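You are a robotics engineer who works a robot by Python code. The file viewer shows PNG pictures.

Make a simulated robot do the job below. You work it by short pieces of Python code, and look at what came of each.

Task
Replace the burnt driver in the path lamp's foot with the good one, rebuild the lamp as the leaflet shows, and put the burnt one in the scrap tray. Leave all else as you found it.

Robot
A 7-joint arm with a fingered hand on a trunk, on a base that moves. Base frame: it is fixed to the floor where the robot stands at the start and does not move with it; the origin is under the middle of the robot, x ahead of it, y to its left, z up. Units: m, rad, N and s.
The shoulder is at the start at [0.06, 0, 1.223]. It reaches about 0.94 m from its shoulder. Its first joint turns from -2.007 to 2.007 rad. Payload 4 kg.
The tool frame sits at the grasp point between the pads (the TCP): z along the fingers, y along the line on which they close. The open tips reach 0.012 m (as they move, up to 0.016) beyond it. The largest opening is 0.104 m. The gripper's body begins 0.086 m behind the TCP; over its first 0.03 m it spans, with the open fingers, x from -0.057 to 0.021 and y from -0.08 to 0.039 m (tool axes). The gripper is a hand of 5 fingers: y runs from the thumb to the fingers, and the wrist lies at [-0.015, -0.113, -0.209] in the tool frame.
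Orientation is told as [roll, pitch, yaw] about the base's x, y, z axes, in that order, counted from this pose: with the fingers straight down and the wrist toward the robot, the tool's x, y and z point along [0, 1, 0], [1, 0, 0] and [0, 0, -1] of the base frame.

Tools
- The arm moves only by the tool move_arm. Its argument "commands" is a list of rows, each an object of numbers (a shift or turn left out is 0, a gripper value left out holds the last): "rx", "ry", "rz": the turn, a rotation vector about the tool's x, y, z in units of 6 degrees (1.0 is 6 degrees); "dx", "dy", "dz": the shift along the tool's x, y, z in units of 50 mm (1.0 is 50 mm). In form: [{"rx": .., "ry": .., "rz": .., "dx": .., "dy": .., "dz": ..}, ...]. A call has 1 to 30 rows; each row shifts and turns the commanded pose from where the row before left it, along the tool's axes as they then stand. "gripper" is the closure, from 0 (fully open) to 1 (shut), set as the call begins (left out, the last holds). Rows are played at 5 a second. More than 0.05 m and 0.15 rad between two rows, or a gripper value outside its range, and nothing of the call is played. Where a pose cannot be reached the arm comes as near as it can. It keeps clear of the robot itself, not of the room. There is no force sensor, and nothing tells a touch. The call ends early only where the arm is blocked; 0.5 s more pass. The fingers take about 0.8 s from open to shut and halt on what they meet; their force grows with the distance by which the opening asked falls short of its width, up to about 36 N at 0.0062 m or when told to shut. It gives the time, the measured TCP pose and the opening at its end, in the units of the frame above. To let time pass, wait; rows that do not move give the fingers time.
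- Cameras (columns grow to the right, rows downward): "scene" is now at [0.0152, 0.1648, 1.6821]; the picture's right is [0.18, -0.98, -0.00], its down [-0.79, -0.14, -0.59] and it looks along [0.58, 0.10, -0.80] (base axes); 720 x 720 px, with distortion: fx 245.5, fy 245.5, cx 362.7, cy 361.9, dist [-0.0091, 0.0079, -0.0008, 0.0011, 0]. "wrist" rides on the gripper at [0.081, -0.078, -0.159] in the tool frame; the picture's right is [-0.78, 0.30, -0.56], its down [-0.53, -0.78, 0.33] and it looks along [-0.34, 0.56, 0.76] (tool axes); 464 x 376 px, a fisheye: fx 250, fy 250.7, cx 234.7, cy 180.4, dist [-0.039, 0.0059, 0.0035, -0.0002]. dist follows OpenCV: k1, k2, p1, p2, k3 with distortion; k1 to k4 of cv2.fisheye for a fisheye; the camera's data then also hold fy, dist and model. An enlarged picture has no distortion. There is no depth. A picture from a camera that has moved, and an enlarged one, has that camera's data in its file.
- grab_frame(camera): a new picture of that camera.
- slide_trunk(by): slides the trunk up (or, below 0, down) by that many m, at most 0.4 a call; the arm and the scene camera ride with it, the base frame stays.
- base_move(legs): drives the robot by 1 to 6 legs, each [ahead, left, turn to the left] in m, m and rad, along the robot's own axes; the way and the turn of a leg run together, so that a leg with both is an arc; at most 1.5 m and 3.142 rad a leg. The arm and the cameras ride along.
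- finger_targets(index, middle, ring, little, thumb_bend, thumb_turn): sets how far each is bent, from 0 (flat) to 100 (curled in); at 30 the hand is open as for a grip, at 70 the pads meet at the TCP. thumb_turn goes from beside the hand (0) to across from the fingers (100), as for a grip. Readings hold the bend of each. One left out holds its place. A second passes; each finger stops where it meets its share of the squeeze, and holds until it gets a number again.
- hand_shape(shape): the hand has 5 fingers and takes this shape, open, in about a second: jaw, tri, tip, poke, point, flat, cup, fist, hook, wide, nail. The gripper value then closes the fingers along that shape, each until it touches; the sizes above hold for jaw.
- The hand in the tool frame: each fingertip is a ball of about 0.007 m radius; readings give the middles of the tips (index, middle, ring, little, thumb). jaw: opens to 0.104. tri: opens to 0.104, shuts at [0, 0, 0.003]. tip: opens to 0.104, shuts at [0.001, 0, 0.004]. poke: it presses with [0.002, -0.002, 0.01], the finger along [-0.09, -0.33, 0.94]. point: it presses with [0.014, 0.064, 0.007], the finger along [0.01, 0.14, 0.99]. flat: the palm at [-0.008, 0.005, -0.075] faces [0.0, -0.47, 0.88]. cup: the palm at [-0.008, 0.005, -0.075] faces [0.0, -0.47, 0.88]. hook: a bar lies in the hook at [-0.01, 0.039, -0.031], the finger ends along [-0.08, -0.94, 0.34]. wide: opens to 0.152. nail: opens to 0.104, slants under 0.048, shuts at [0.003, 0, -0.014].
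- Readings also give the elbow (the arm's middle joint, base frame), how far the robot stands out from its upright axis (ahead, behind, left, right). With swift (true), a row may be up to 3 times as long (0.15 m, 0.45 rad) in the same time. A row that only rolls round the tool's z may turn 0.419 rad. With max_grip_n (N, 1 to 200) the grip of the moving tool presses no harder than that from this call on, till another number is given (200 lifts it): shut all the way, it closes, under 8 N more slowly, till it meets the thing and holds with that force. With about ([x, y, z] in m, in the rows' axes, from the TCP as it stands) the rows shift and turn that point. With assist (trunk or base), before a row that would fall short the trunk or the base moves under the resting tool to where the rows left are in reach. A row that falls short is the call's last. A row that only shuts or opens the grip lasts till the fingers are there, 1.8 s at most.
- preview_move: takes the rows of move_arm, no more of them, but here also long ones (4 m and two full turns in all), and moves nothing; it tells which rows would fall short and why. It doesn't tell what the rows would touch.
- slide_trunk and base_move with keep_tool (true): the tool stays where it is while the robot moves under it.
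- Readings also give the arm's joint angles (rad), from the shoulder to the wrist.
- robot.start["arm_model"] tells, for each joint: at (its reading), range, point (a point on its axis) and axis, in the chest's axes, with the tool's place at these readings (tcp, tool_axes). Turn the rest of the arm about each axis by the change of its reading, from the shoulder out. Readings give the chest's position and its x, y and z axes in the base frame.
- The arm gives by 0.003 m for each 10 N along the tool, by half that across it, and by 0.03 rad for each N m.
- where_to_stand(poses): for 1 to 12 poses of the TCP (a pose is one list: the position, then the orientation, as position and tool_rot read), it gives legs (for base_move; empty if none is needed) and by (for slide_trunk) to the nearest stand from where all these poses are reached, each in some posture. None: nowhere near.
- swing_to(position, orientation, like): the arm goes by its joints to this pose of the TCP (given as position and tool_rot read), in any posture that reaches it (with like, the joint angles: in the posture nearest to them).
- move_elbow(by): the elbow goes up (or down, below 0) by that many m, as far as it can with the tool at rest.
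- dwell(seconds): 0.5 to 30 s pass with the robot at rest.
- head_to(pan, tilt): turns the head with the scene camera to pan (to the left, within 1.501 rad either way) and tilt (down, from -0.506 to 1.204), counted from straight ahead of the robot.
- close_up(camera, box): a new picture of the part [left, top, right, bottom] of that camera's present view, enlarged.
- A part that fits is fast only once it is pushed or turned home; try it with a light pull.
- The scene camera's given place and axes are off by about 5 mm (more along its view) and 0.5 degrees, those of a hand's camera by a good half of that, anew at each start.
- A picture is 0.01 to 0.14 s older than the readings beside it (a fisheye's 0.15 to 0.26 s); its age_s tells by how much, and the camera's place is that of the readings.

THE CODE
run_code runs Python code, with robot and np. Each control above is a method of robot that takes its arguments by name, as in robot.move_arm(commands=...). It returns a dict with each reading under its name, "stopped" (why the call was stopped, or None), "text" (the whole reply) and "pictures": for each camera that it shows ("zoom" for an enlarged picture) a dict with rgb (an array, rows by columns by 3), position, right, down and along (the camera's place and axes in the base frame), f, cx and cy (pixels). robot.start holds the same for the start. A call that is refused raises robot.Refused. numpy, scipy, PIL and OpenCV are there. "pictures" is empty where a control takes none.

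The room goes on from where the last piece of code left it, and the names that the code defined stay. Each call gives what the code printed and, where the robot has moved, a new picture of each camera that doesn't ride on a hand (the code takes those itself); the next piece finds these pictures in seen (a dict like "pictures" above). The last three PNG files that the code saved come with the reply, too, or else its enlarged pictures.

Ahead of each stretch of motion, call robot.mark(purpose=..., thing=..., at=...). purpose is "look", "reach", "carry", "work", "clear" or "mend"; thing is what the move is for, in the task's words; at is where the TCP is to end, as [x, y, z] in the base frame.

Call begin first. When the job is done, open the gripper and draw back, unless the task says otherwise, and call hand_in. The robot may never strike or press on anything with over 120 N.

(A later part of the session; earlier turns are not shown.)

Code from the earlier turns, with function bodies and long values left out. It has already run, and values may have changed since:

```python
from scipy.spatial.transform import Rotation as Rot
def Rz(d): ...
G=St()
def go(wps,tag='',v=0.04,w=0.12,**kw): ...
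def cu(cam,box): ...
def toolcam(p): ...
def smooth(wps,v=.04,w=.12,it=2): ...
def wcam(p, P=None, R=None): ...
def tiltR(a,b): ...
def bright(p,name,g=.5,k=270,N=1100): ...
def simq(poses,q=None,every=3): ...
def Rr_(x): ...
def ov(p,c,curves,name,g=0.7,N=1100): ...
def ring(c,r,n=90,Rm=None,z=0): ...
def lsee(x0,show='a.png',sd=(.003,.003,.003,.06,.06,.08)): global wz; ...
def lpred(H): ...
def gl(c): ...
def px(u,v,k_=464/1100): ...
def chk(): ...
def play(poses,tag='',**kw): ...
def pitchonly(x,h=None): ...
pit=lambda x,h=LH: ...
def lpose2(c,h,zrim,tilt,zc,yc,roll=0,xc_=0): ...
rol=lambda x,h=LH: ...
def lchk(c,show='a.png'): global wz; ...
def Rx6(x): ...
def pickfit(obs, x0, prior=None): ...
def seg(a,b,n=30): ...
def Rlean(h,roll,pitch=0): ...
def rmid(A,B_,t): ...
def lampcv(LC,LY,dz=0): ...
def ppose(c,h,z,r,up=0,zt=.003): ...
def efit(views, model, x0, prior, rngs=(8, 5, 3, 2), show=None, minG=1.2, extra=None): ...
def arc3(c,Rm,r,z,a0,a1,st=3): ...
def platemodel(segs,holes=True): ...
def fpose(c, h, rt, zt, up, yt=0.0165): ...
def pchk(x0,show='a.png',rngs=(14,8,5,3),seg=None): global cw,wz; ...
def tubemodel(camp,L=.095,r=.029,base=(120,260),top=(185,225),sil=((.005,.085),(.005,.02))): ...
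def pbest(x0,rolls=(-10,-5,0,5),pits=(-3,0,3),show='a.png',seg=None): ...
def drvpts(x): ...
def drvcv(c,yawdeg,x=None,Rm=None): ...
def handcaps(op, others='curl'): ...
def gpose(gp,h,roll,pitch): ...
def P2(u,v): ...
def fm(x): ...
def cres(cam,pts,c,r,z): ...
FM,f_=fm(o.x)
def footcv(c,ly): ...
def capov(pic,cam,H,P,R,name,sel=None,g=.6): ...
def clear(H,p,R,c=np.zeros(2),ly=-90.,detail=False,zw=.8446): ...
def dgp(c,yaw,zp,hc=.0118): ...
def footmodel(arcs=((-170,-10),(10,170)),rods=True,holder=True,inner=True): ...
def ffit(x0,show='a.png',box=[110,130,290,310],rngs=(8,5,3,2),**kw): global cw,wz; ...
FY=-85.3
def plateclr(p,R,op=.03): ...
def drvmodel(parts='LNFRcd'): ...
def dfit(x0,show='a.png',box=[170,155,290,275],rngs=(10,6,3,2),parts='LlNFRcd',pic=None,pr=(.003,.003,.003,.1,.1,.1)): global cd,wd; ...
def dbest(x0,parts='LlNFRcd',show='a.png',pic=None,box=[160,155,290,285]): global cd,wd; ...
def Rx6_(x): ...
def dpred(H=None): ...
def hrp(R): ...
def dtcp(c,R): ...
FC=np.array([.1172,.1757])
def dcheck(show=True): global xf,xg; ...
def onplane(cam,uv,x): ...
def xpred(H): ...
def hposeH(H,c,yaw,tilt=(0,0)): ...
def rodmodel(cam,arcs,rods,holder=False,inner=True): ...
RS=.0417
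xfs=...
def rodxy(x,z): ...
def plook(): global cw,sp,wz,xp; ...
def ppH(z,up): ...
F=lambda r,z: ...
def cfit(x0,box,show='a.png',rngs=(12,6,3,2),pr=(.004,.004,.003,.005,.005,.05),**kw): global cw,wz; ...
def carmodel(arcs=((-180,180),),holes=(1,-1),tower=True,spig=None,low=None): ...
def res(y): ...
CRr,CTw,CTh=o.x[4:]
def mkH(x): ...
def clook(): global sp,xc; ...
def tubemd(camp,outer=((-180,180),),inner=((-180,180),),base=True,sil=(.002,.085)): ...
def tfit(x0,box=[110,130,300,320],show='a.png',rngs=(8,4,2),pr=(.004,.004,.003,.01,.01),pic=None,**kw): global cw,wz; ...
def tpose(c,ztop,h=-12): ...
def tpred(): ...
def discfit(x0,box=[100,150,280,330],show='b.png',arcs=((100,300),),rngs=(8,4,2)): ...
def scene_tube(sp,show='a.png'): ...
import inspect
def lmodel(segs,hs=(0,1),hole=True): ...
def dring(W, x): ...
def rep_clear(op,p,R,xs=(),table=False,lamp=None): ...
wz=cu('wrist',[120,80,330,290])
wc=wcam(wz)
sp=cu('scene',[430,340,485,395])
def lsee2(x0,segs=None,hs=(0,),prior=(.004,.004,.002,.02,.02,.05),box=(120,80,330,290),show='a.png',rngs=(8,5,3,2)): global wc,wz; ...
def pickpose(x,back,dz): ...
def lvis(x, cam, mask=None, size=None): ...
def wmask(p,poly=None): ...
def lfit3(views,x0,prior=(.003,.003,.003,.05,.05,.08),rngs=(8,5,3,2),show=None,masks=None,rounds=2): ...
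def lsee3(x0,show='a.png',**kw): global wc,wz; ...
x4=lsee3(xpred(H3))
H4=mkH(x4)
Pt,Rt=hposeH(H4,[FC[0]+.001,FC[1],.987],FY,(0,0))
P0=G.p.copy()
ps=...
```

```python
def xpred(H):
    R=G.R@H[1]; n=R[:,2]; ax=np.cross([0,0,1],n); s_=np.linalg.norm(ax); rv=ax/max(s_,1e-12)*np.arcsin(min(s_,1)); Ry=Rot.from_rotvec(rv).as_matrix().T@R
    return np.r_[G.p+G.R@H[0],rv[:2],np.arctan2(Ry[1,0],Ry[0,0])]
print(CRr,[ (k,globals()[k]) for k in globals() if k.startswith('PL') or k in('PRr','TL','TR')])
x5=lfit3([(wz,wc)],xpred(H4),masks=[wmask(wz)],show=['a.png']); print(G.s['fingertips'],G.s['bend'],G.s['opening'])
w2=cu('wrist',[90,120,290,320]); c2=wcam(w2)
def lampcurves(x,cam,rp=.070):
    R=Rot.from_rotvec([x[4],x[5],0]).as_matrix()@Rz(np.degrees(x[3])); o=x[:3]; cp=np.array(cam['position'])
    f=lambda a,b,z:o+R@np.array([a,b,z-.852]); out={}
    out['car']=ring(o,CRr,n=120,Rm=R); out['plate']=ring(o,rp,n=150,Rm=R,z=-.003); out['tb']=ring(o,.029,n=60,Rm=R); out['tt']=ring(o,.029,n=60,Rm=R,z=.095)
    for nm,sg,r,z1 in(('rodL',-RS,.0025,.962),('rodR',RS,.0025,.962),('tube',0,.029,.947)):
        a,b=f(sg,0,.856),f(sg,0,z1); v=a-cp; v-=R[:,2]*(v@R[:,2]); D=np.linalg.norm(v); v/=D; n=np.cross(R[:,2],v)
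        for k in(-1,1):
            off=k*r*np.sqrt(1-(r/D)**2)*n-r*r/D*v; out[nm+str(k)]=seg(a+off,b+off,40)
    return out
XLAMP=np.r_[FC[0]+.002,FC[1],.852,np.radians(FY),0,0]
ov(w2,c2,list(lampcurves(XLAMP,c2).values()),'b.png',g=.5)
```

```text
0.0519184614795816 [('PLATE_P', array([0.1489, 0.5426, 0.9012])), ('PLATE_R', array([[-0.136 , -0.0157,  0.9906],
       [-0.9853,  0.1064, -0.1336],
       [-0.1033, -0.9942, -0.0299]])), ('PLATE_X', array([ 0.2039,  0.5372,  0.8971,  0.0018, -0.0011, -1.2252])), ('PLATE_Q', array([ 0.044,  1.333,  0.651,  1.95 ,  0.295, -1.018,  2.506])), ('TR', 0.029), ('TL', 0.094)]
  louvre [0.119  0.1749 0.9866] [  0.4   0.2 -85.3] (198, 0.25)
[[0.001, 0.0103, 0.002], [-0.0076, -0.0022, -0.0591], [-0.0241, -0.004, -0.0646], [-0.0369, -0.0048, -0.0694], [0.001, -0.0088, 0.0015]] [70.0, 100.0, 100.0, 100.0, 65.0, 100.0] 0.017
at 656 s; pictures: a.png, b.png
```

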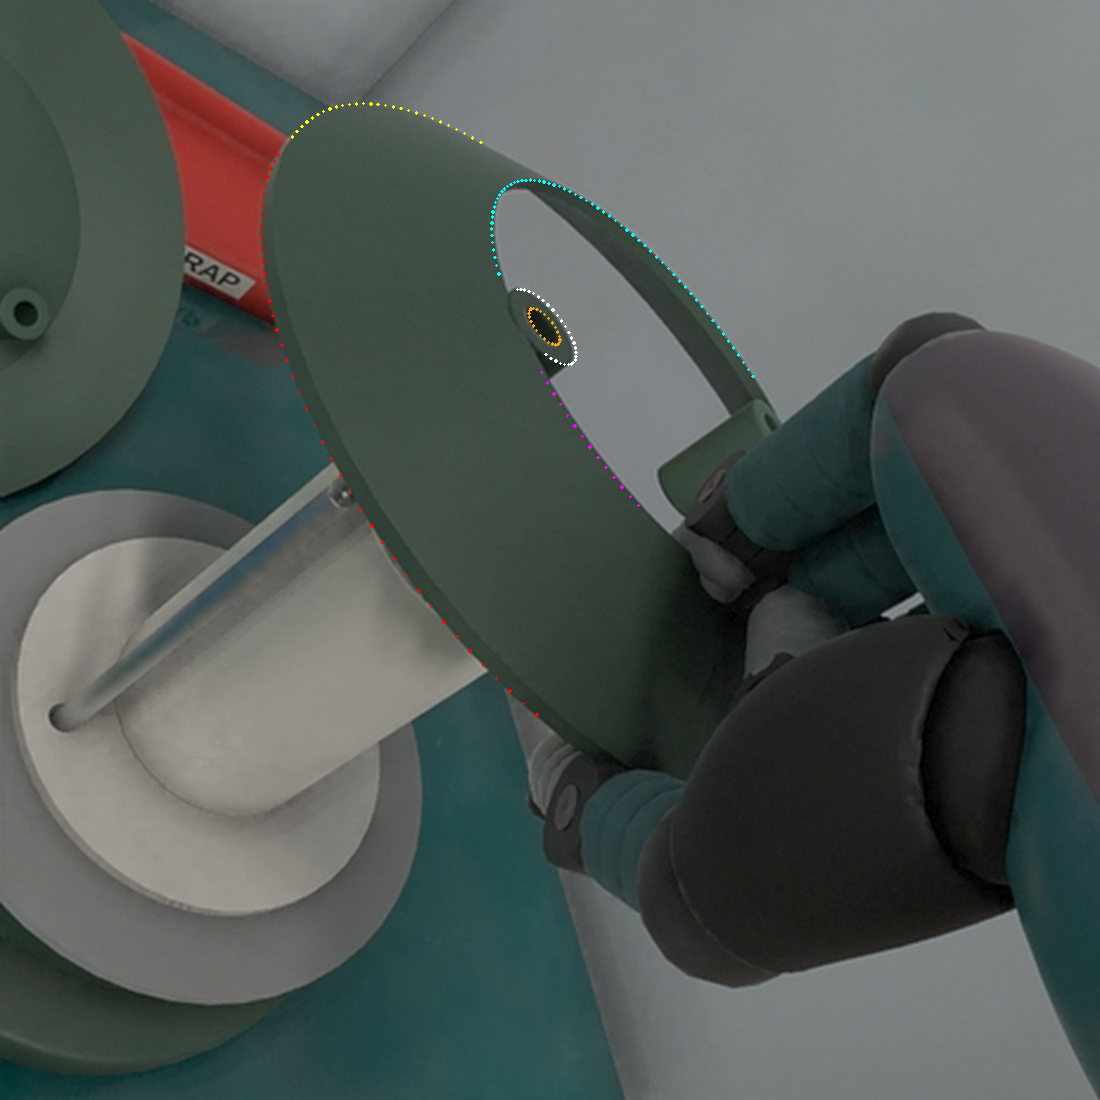

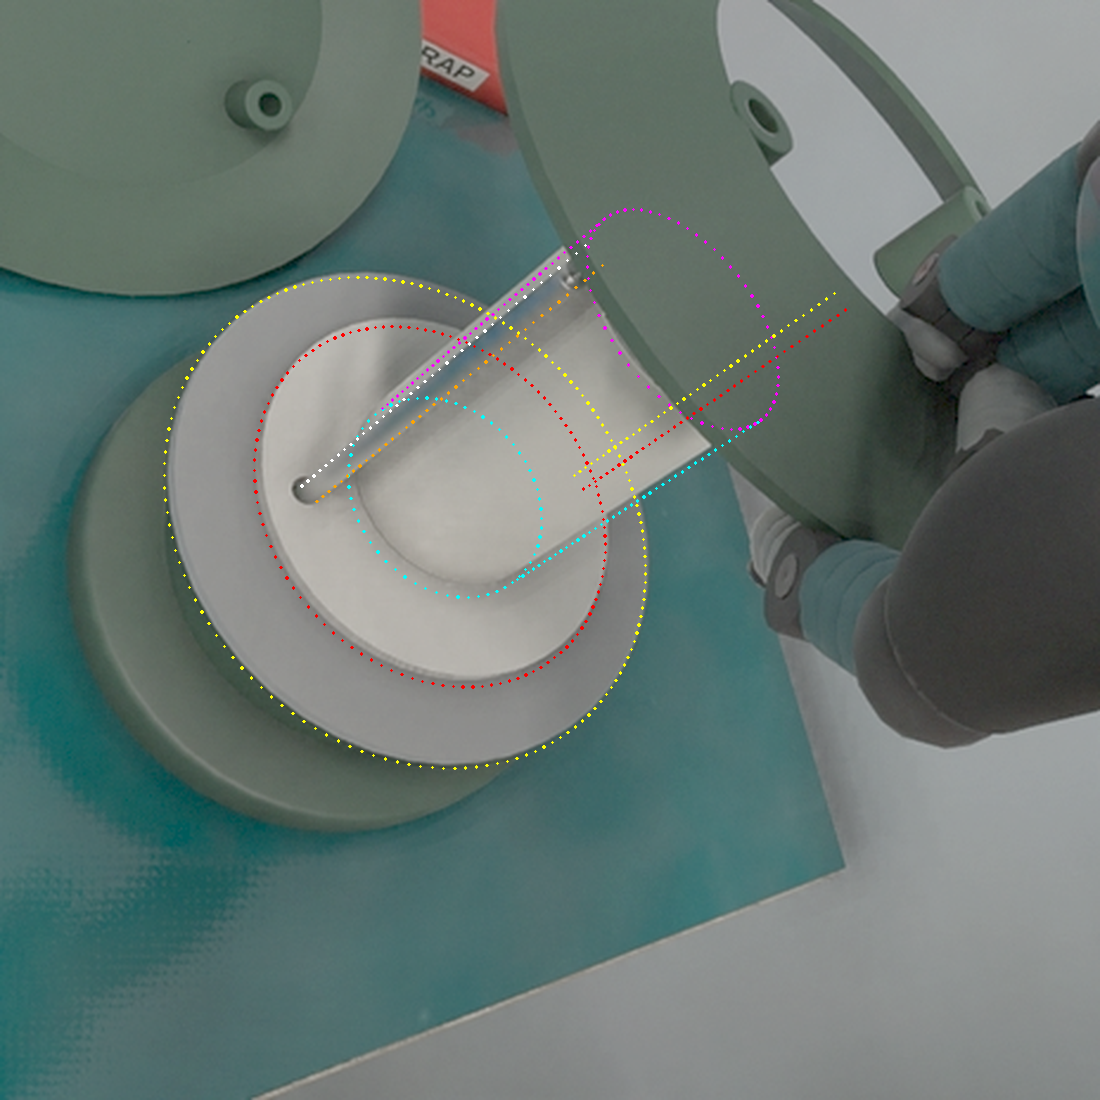

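```python
def lhid(Pw,x,cam):
    # is a world point hidden behind the louvre x (whole disc counted)
    cp=np.array(cam['position']); Rm=tiltR(x[3],x[4]); cl=(cp-x[:3])@Rm; Pl=(Pw-x[:3])@Rm
    t=(0-Pl[:,2])/(cl[2]-Pl[:,2]); S=Pl+t[:,None]*(cl-Pl)
    return (t>0)&(np.hypot(S[:,0],S[:,1])<.083)|(Pl[:,2]>-.001)
def lampfit(w,cam,x0,xl=None,use=('car','plate','rodL-1','rodL1','tube-1','tube1'),prior=(.003,.003,.002,.02,.002,.002),show='b.png',rngs=(6,4,2),rp=.070,zmin=0):
    C=lampcurves(x0,cam,rp); cp=np.array(cam['position']); sel={}
    for k in use:
        Pw=C[k]; ok=np.ones(len(Pw),bool) if xl is None else ~lhid(Pw,xl,cam)
        ok&=Pw[:,2]>zmin
        if k in('car','plate'):
            d=cp-Pw; t=np.linspace(0,.6,80); S=Pw[:,None]+t[None,:,None]*d[:,None]
            ok&=~((np.linalg.norm(S[...,:2]-x0[:2],axis=2)<.032)&(S[...,2]<.95)).any(1)
            if k=='plate': ok&=((cp-Pw)[:,:2]*(Pw[:,:2]-x0[:2])).sum(1)<.06*.07
        idx=np.arange(len(ok)); 
        if k in('car','plate','tt','tb'): idx=np.roll(idx,-int(np.argmin(ok)))
        runs=[];run=[]
        for i in list(idx):
            if ok[i]: run.append(i)
            else:
                if len(run)>5: runs.append(run)
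                run=[]
        if len(run)>5: runs.append(run)
        sel[k]=runs
    def md(y,i):
        Cc=lampcurves(y,cam,rp); return [Cc[k][r] for k in use for r in sel[k]]
    x,st=efit([(w,cam)],md,np.array(x0,float),prior,rngs=rngs,show=[show]); print('  lamp',np.round(x[:3],4),np.degrees(x[3:]).round(2),st); return x
def ltrue(x,cam,s=.992):
    y=x.copy(); cp=np.array(cam['position']); y[:3]=cp+(x[:3]-cp)*s; return y
def sleeves(x,z=-.008):
    Rm=tiltR(x[3],x[4])@Rz(np.degrees(x[5])); return [x[:3]+Rm@np.array([sg*RS,0,z]) for sg in(-1,1)]
XLA=lampfit(w2,c2,XLAMP+[.001,-.001,0,0,0,0],x5)
for use in(('car',),('plate',),('rodL-1','rodL1','car'),('tube-1','tube1','tb')):
    lampfit(w2,c2,XLA,x5,use=use,show=None,rngs=(3,2))
print(np.round(sleeves(ltrue(x5,wc)),4),np.round(rodxy(XLA,.9635),4)); print(c2['position'])
```

```text
lamp [0.1215 0.1743 0.8527] [-83.65  -0.01   0.42] (292, 0.44)
  lamp [0.1217 0.1742 0.8526] [-83.64   0.02  -0.45] (89, 0.08)
  lamp [0.1205 0.1742 0.8523] [-83.64  -0.02  -0.64] (77, 0.1)
  lamp [0.1217 0.1742 0.8526] [-84.15   0.    -0.17] (159, 0.26)
  lamp [0.121  0.1766 0.8562] [-83.65  -0.01  -0.55] (99, 0.14)
[[0.1146 0.2179 0.9796]
 [0.1215 0.1348 0.979 ]] [[0.1177 0.2158 0.9635]
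 [0.1269 0.1329 0.9635]]
[0.0054 0.3478 1.0821]
at 656 s; pictures: b.png
```

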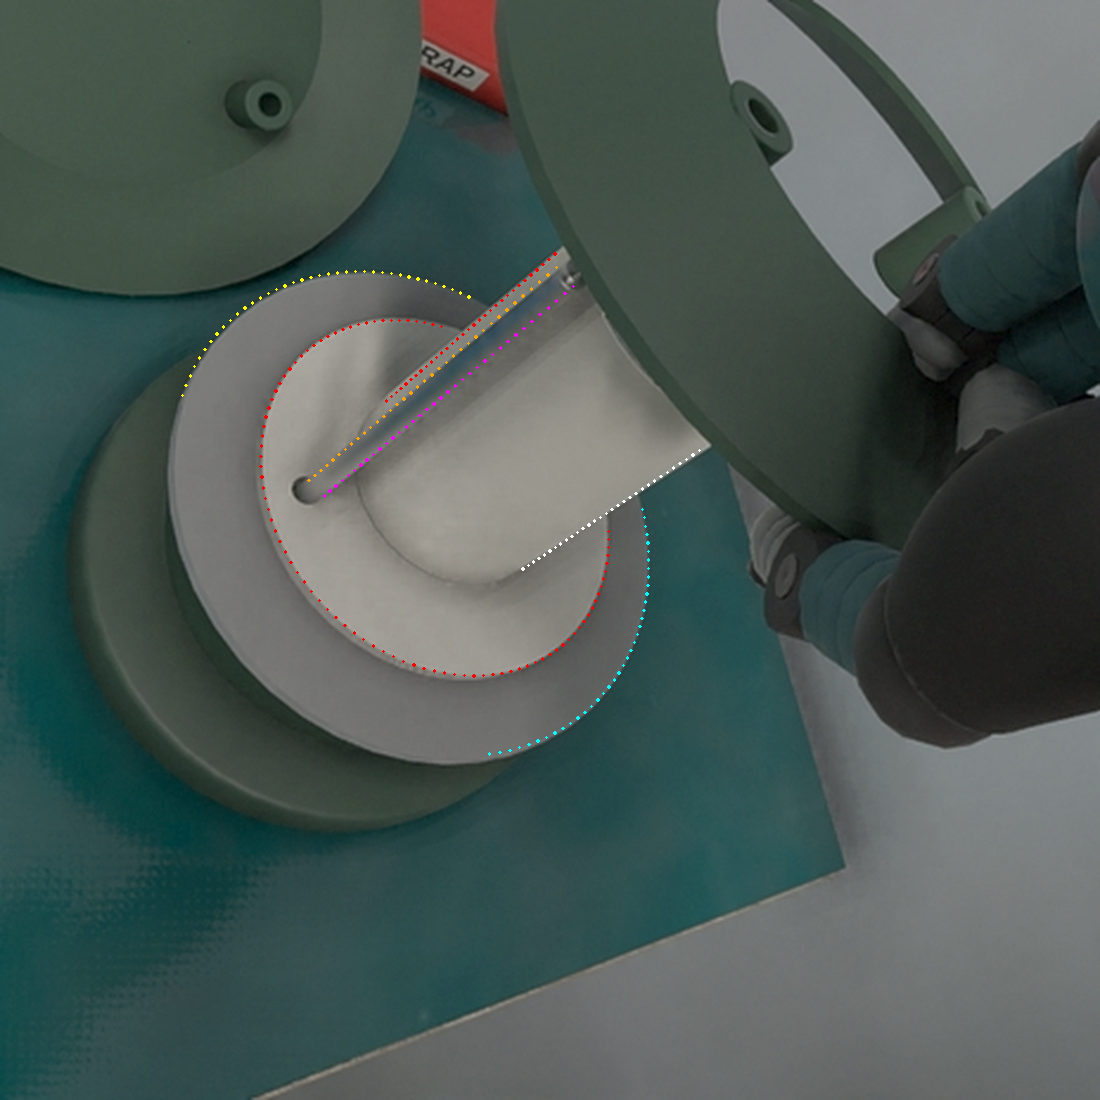

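```python
xt=ltrue(x5,wc); HT1=mkH(xt)
tgt=np.array([.1213,.1740]); YW=-85.0
go([hposeH(HT1,[*tgt,.9635+.008+.004],YW)],'align',v=.005)
def both(H,XL0,use=('car','plate','rodL-1','rodL1','tube-1','tube1'),zmin=0):
    global w2,c2
    xp=xpred(H); cpos=G.p+G.R@toolcam(wz)['position']; xp[:3]=cpos+(xp[:3]-cpos)/.992
    x=lsee3(xp,prior=(.002,.002,.002,.03,.03,.04),rngs=(6,4,2)); xt=ltrue(x,wc)
    w2=cu('wrist',[90,100,290,300]); c2=wcam(w2)
    XA=lampfit(w2,c2,XL0,x,use=use,prior=(.003,.003,.001,.01,.002,.002),zmin=zmin)
    print('  true louvre',np.round(xt[:3],4),' sleeves-rods',np.round((np.array(sleeves(xt))-np.array(rodxy(XA,.9635)))*1e3,1).tolist())
    return xt,XA
XLA0=np.r_[tgt,.8525,np.radians(YW),0,0]
xt,XLA=both(HT1,XLA0)
for use in(('car',),('plate',)):
    lampfit(w2,c2,XLA,xt,use=use,show=None,rngs=(3,2),prior=(.003,.003,.001,.01,.0005,.0005))
```

```text
align t 657.5 stop None pos [0.0622 0.1913 0.9617] err mm [-0.8  1.  -1.3] rot [ 0.02  0.23 -0.27] open 0.0172 q [-0.22  0.94 -0.5   2.   -0.05 -0.74  0.31] elb [-0.11  0.46  1.43]
  louvre [0.1222 0.1737 0.9739] [  0.4   1.1 -83.7] (203, 0.27)
  lamp [0.1198 0.1753 0.853 ] [-83.11  -0.1    0.6 ] (280, 0.38)
  true louvre [0.1213 0.1751 0.9747]  sleeves-rods [[0.6, -0.3, 3.6], [-0.3, -0.4, 2.8]]
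  lamp [0.1199 0.1753 0.8529] [-83.11  -0.1    0.59] (89, 0.26)
  lamp [0.1194 0.175  0.8528] [-83.12  -0.1    0.59] (75, 0.3)
at 658 s; pictures: scene, a.png, b.png
```

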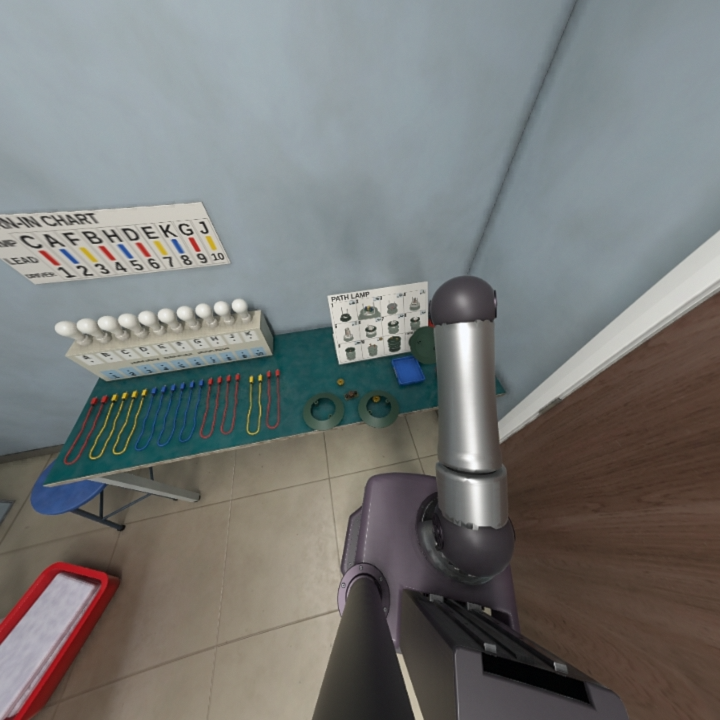

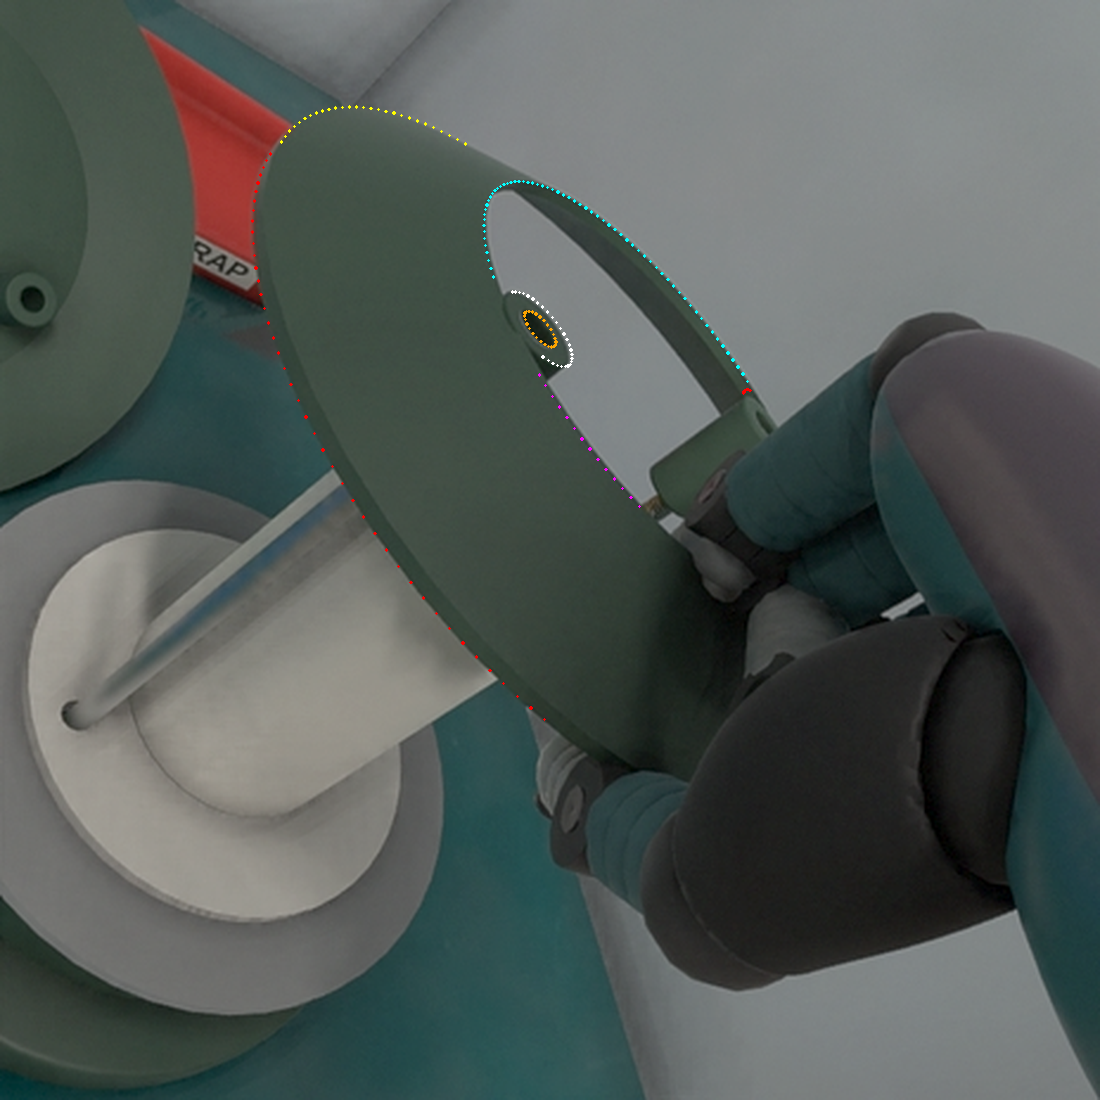

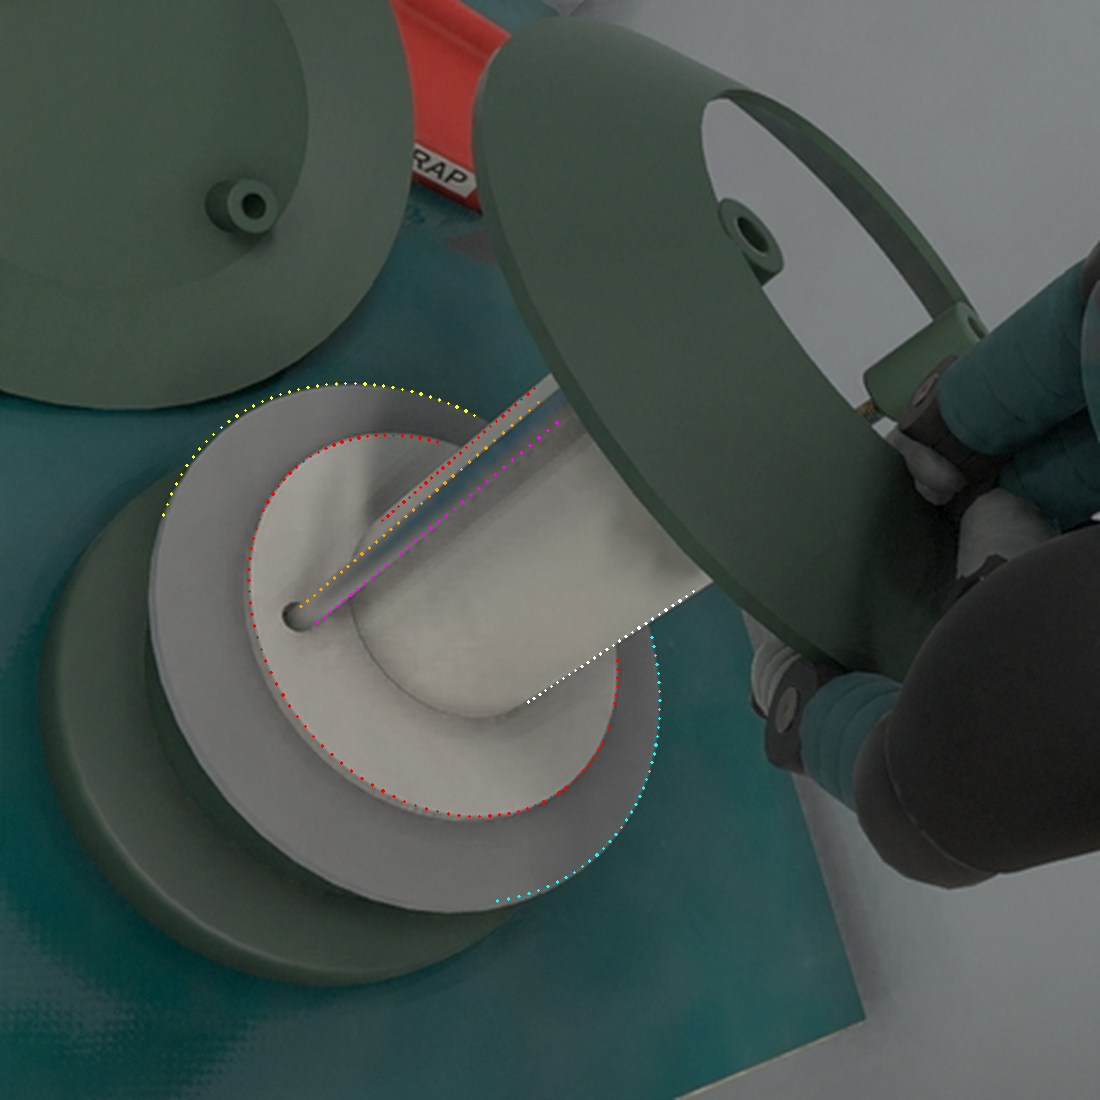

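```python
w3=cu('wrist',[225,155,270,200]); c3=wcam(w3)
C=lampcurves(XLA,c3)
Rm=tiltR(xt[3],xt[4])@Rz(np.degrees(xt[5]))
bright(w3,'a.png',g=.45,k=330)
ov(w3,c3,[C['rodR-1'],C['rodR1'],ring([RS,0,-.008],.0073,n=40)@Rm.T+xt[:3],ring([RS,0,-.008],.0036,n=20)@Rm.T+xt[:3],ring([RS,0,.0205],.0036,n=20)@Rm.T+xt[:3],ring(rodxy(XLA,.9635)[1],.0018,n=12)],'b.png',g=.4)
print(G.s['fingertips'],G.s['bend'],G.s['opening'],rep_clear(.01,G.p,G.R,[xt],lamp=np.r_[XLA[:2],-84]))
```

```text
[[0.001, 0.0103, 0.002], [-0.0076, -0.0022, -0.0591], [-0.0241, -0.004, -0.0646], [-0.0369, -0.0048, -0.0694], [0.0001, -0.0095, 0.0007]] [70.0, 100.0, 100.0, 100.0, 64.0, 100.0] 0.0172 {'ring0': 'i2 -4.1 t2 1.6 m2 0.8', 'tube': 'itip 17.3 ttip 33.0 m2 52.3', 'plate': 'itip 104.4 ttip 97.6 m2 135.7', 'rods': 'i2 41.9 ttip 55.3 m1 59.5'}
at 658 s; pictures: a.png, b.png
```

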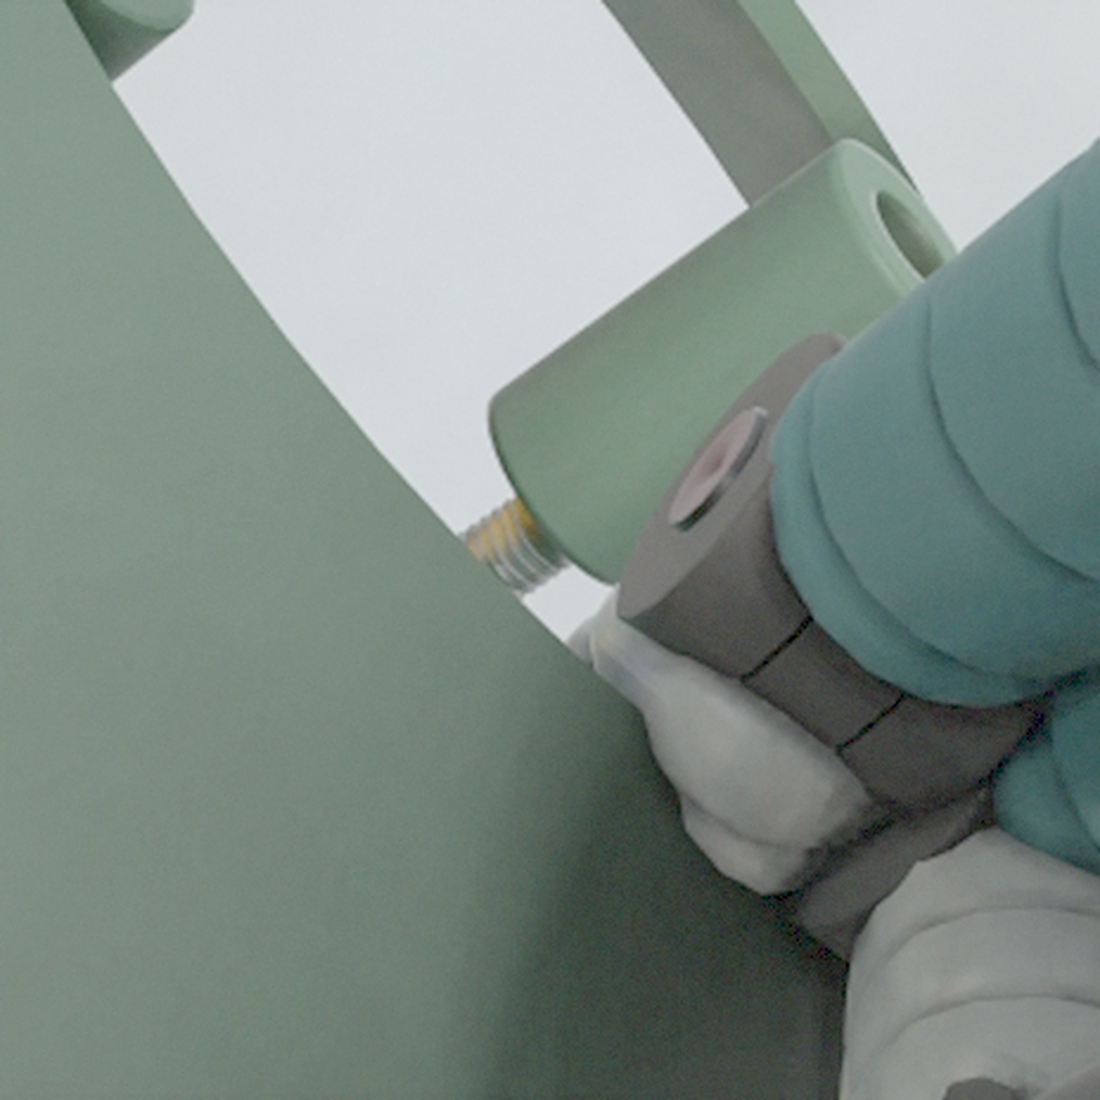

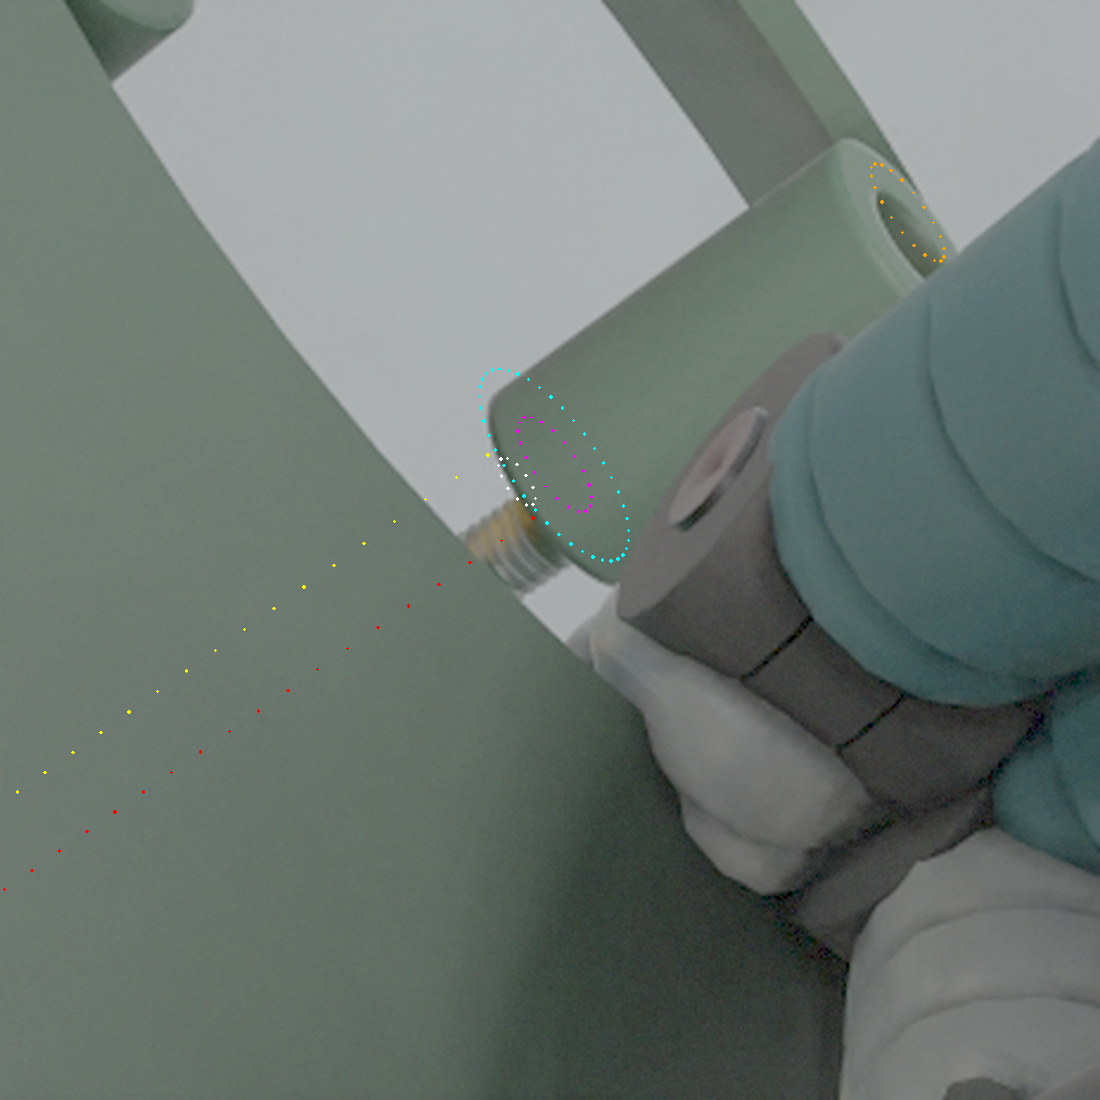

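```python
w4=cu('wrist',[160,125,240,205]); c4=wcam(w4)
sl=sleeves(xt)[0]
XV=np.r_[sl[:2]+RS*np.array([np.cos(np.radians(-85)),np.sin(np.radians(-85))]),.8525,np.radians(-85),0,0]
C=lampcurves(XV,c4)
ov(w4,c4,[C['rodL-1'],C['rodL1'],ring([-RS,0,.0205],.0036,n=20)@Rm.T+xt[:3],ring([-RS,0,.0205],.0073,n=30)@Rm.T+xt[:3]],'a.png',g=.45)
w5=cu('wrist',[120,165,200,245]); c5=wcam(w5); C=lampcurves(XV,c5)
ov(w5,c5,[C['rodL-1'],C['rodL1'],C['car']],'b.png',g=.6)
```

```text
at 658 s; pictures: a.png, b.png
```

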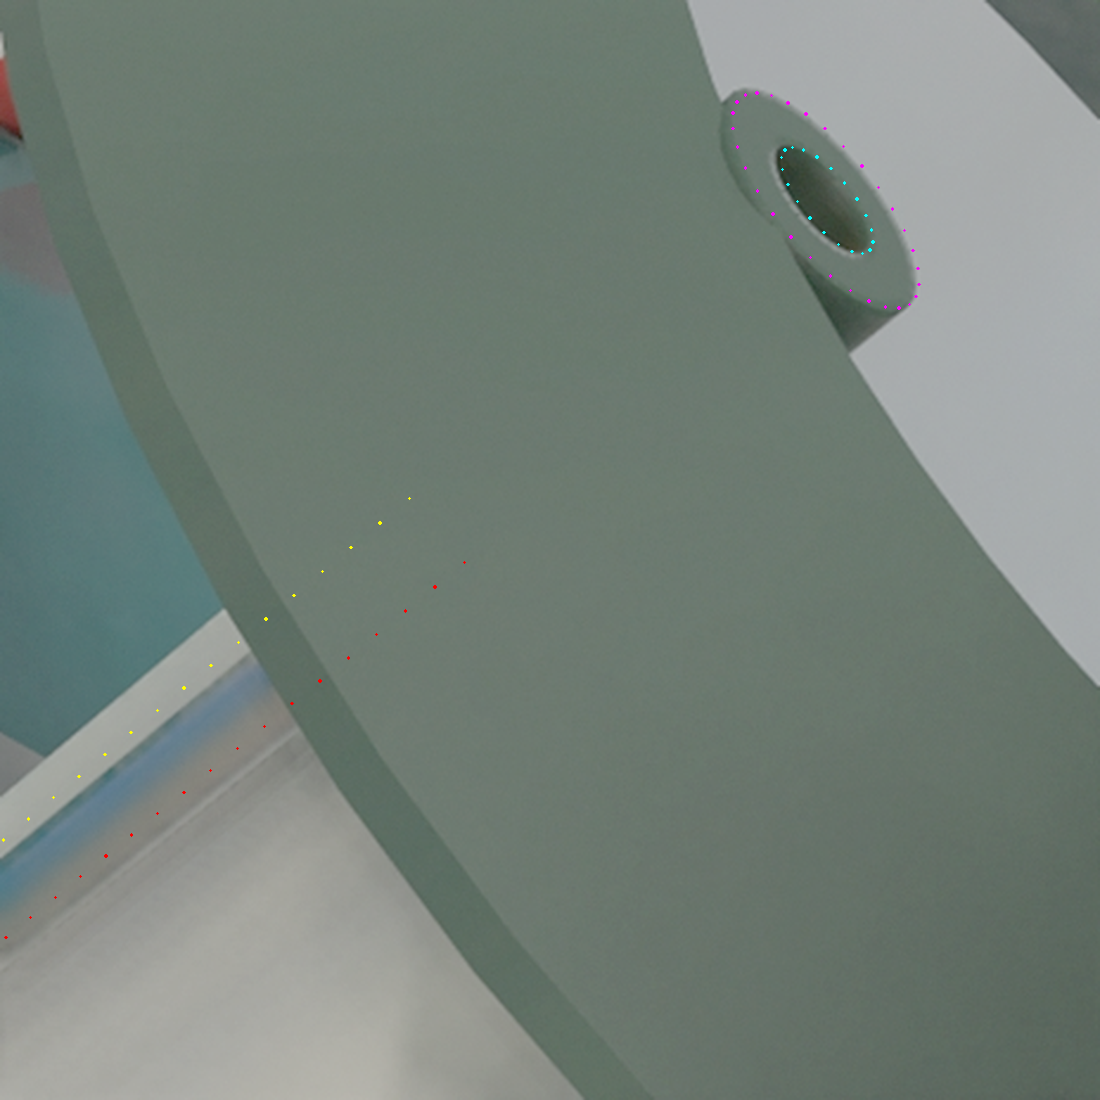

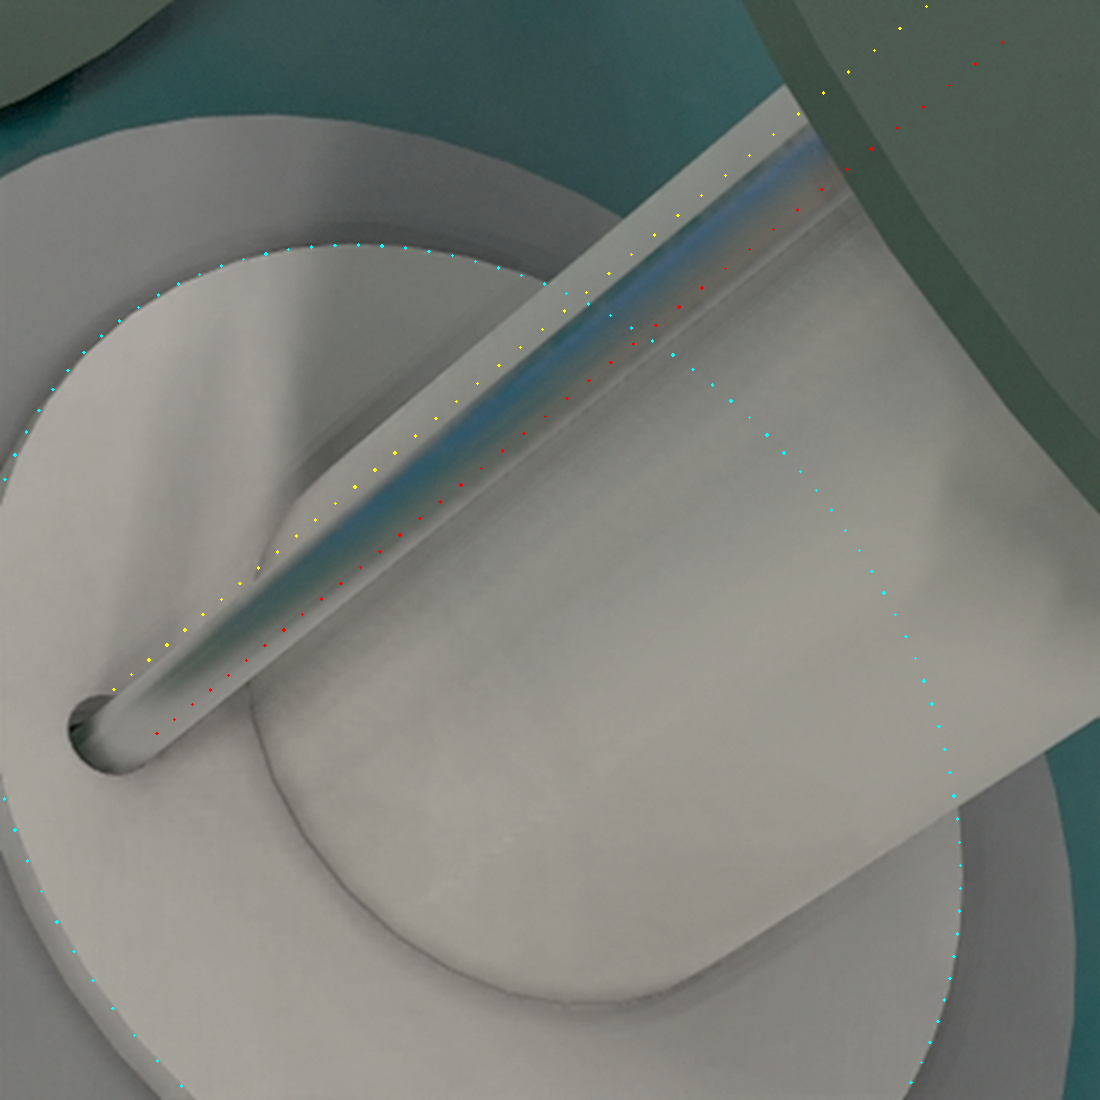

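```python
HT1=mkH(xt); mid=np.mean(sleeves(xt),0); tgt=mid[:2]+[-.0007,-.0009]; YW=np.degrees(xt[5])-.4; print(tgt,YW)
go([hposeH(HT1,[*tgt,xt[2]-.0005],YW)+(.001,),hposeH(HT1,[*tgt,xt[2]-.011],YW)+(.0015,)],'thread')
XLA0=np.r_[tgt,.8525,np.radians(YW),0,0]
xt,XLA=both(HT1,XLA0,use=('car','plate'))
w3=cu('wrist',[225,155,270,200]); bright(w3,'c.png',g=.45,k=330); print(G.s['fingertips'],G.s['bend'])
```

```text
[0.1204 0.1742] -84.1347200599665
thread t 659.8 stop None pos [0.061  0.1898 0.9513] err mm [-1.4  0.   0.5] rot [-0.48 -0.05  0.14] open 0.0168 q [-0.21  1.   -0.5   1.99 -0.02 -0.8   0.3 ] elb [-0.1   0.46  1.41]
  louvre [0.1215 0.1732 0.9604] [  2.9   2.4 -83.7] (201, 0.27)
  lamp [0.1194 0.1769 0.8515] [-84.13   0.42   0.46] (165, 0.27)
  true louvre [0.1206 0.1746 0.9611]  sleeves-rods [[-0.3, -1.2, -8.4], [0.2, -1.0, -12.3]]
[[0.001, 0.0103, 0.002], [-0.0076, -0.0022, -0.0591], [-0.0241, -0.004, -0.0646], [-0.0369, -0.0048, -0.0694], [0.0016, -0.0066, 0.0]] [70.0, 100.0, 100.0, 100.0, 65.0, 100.0]
at 660 s; pictures: scene, a.png, b.png, c.png
```

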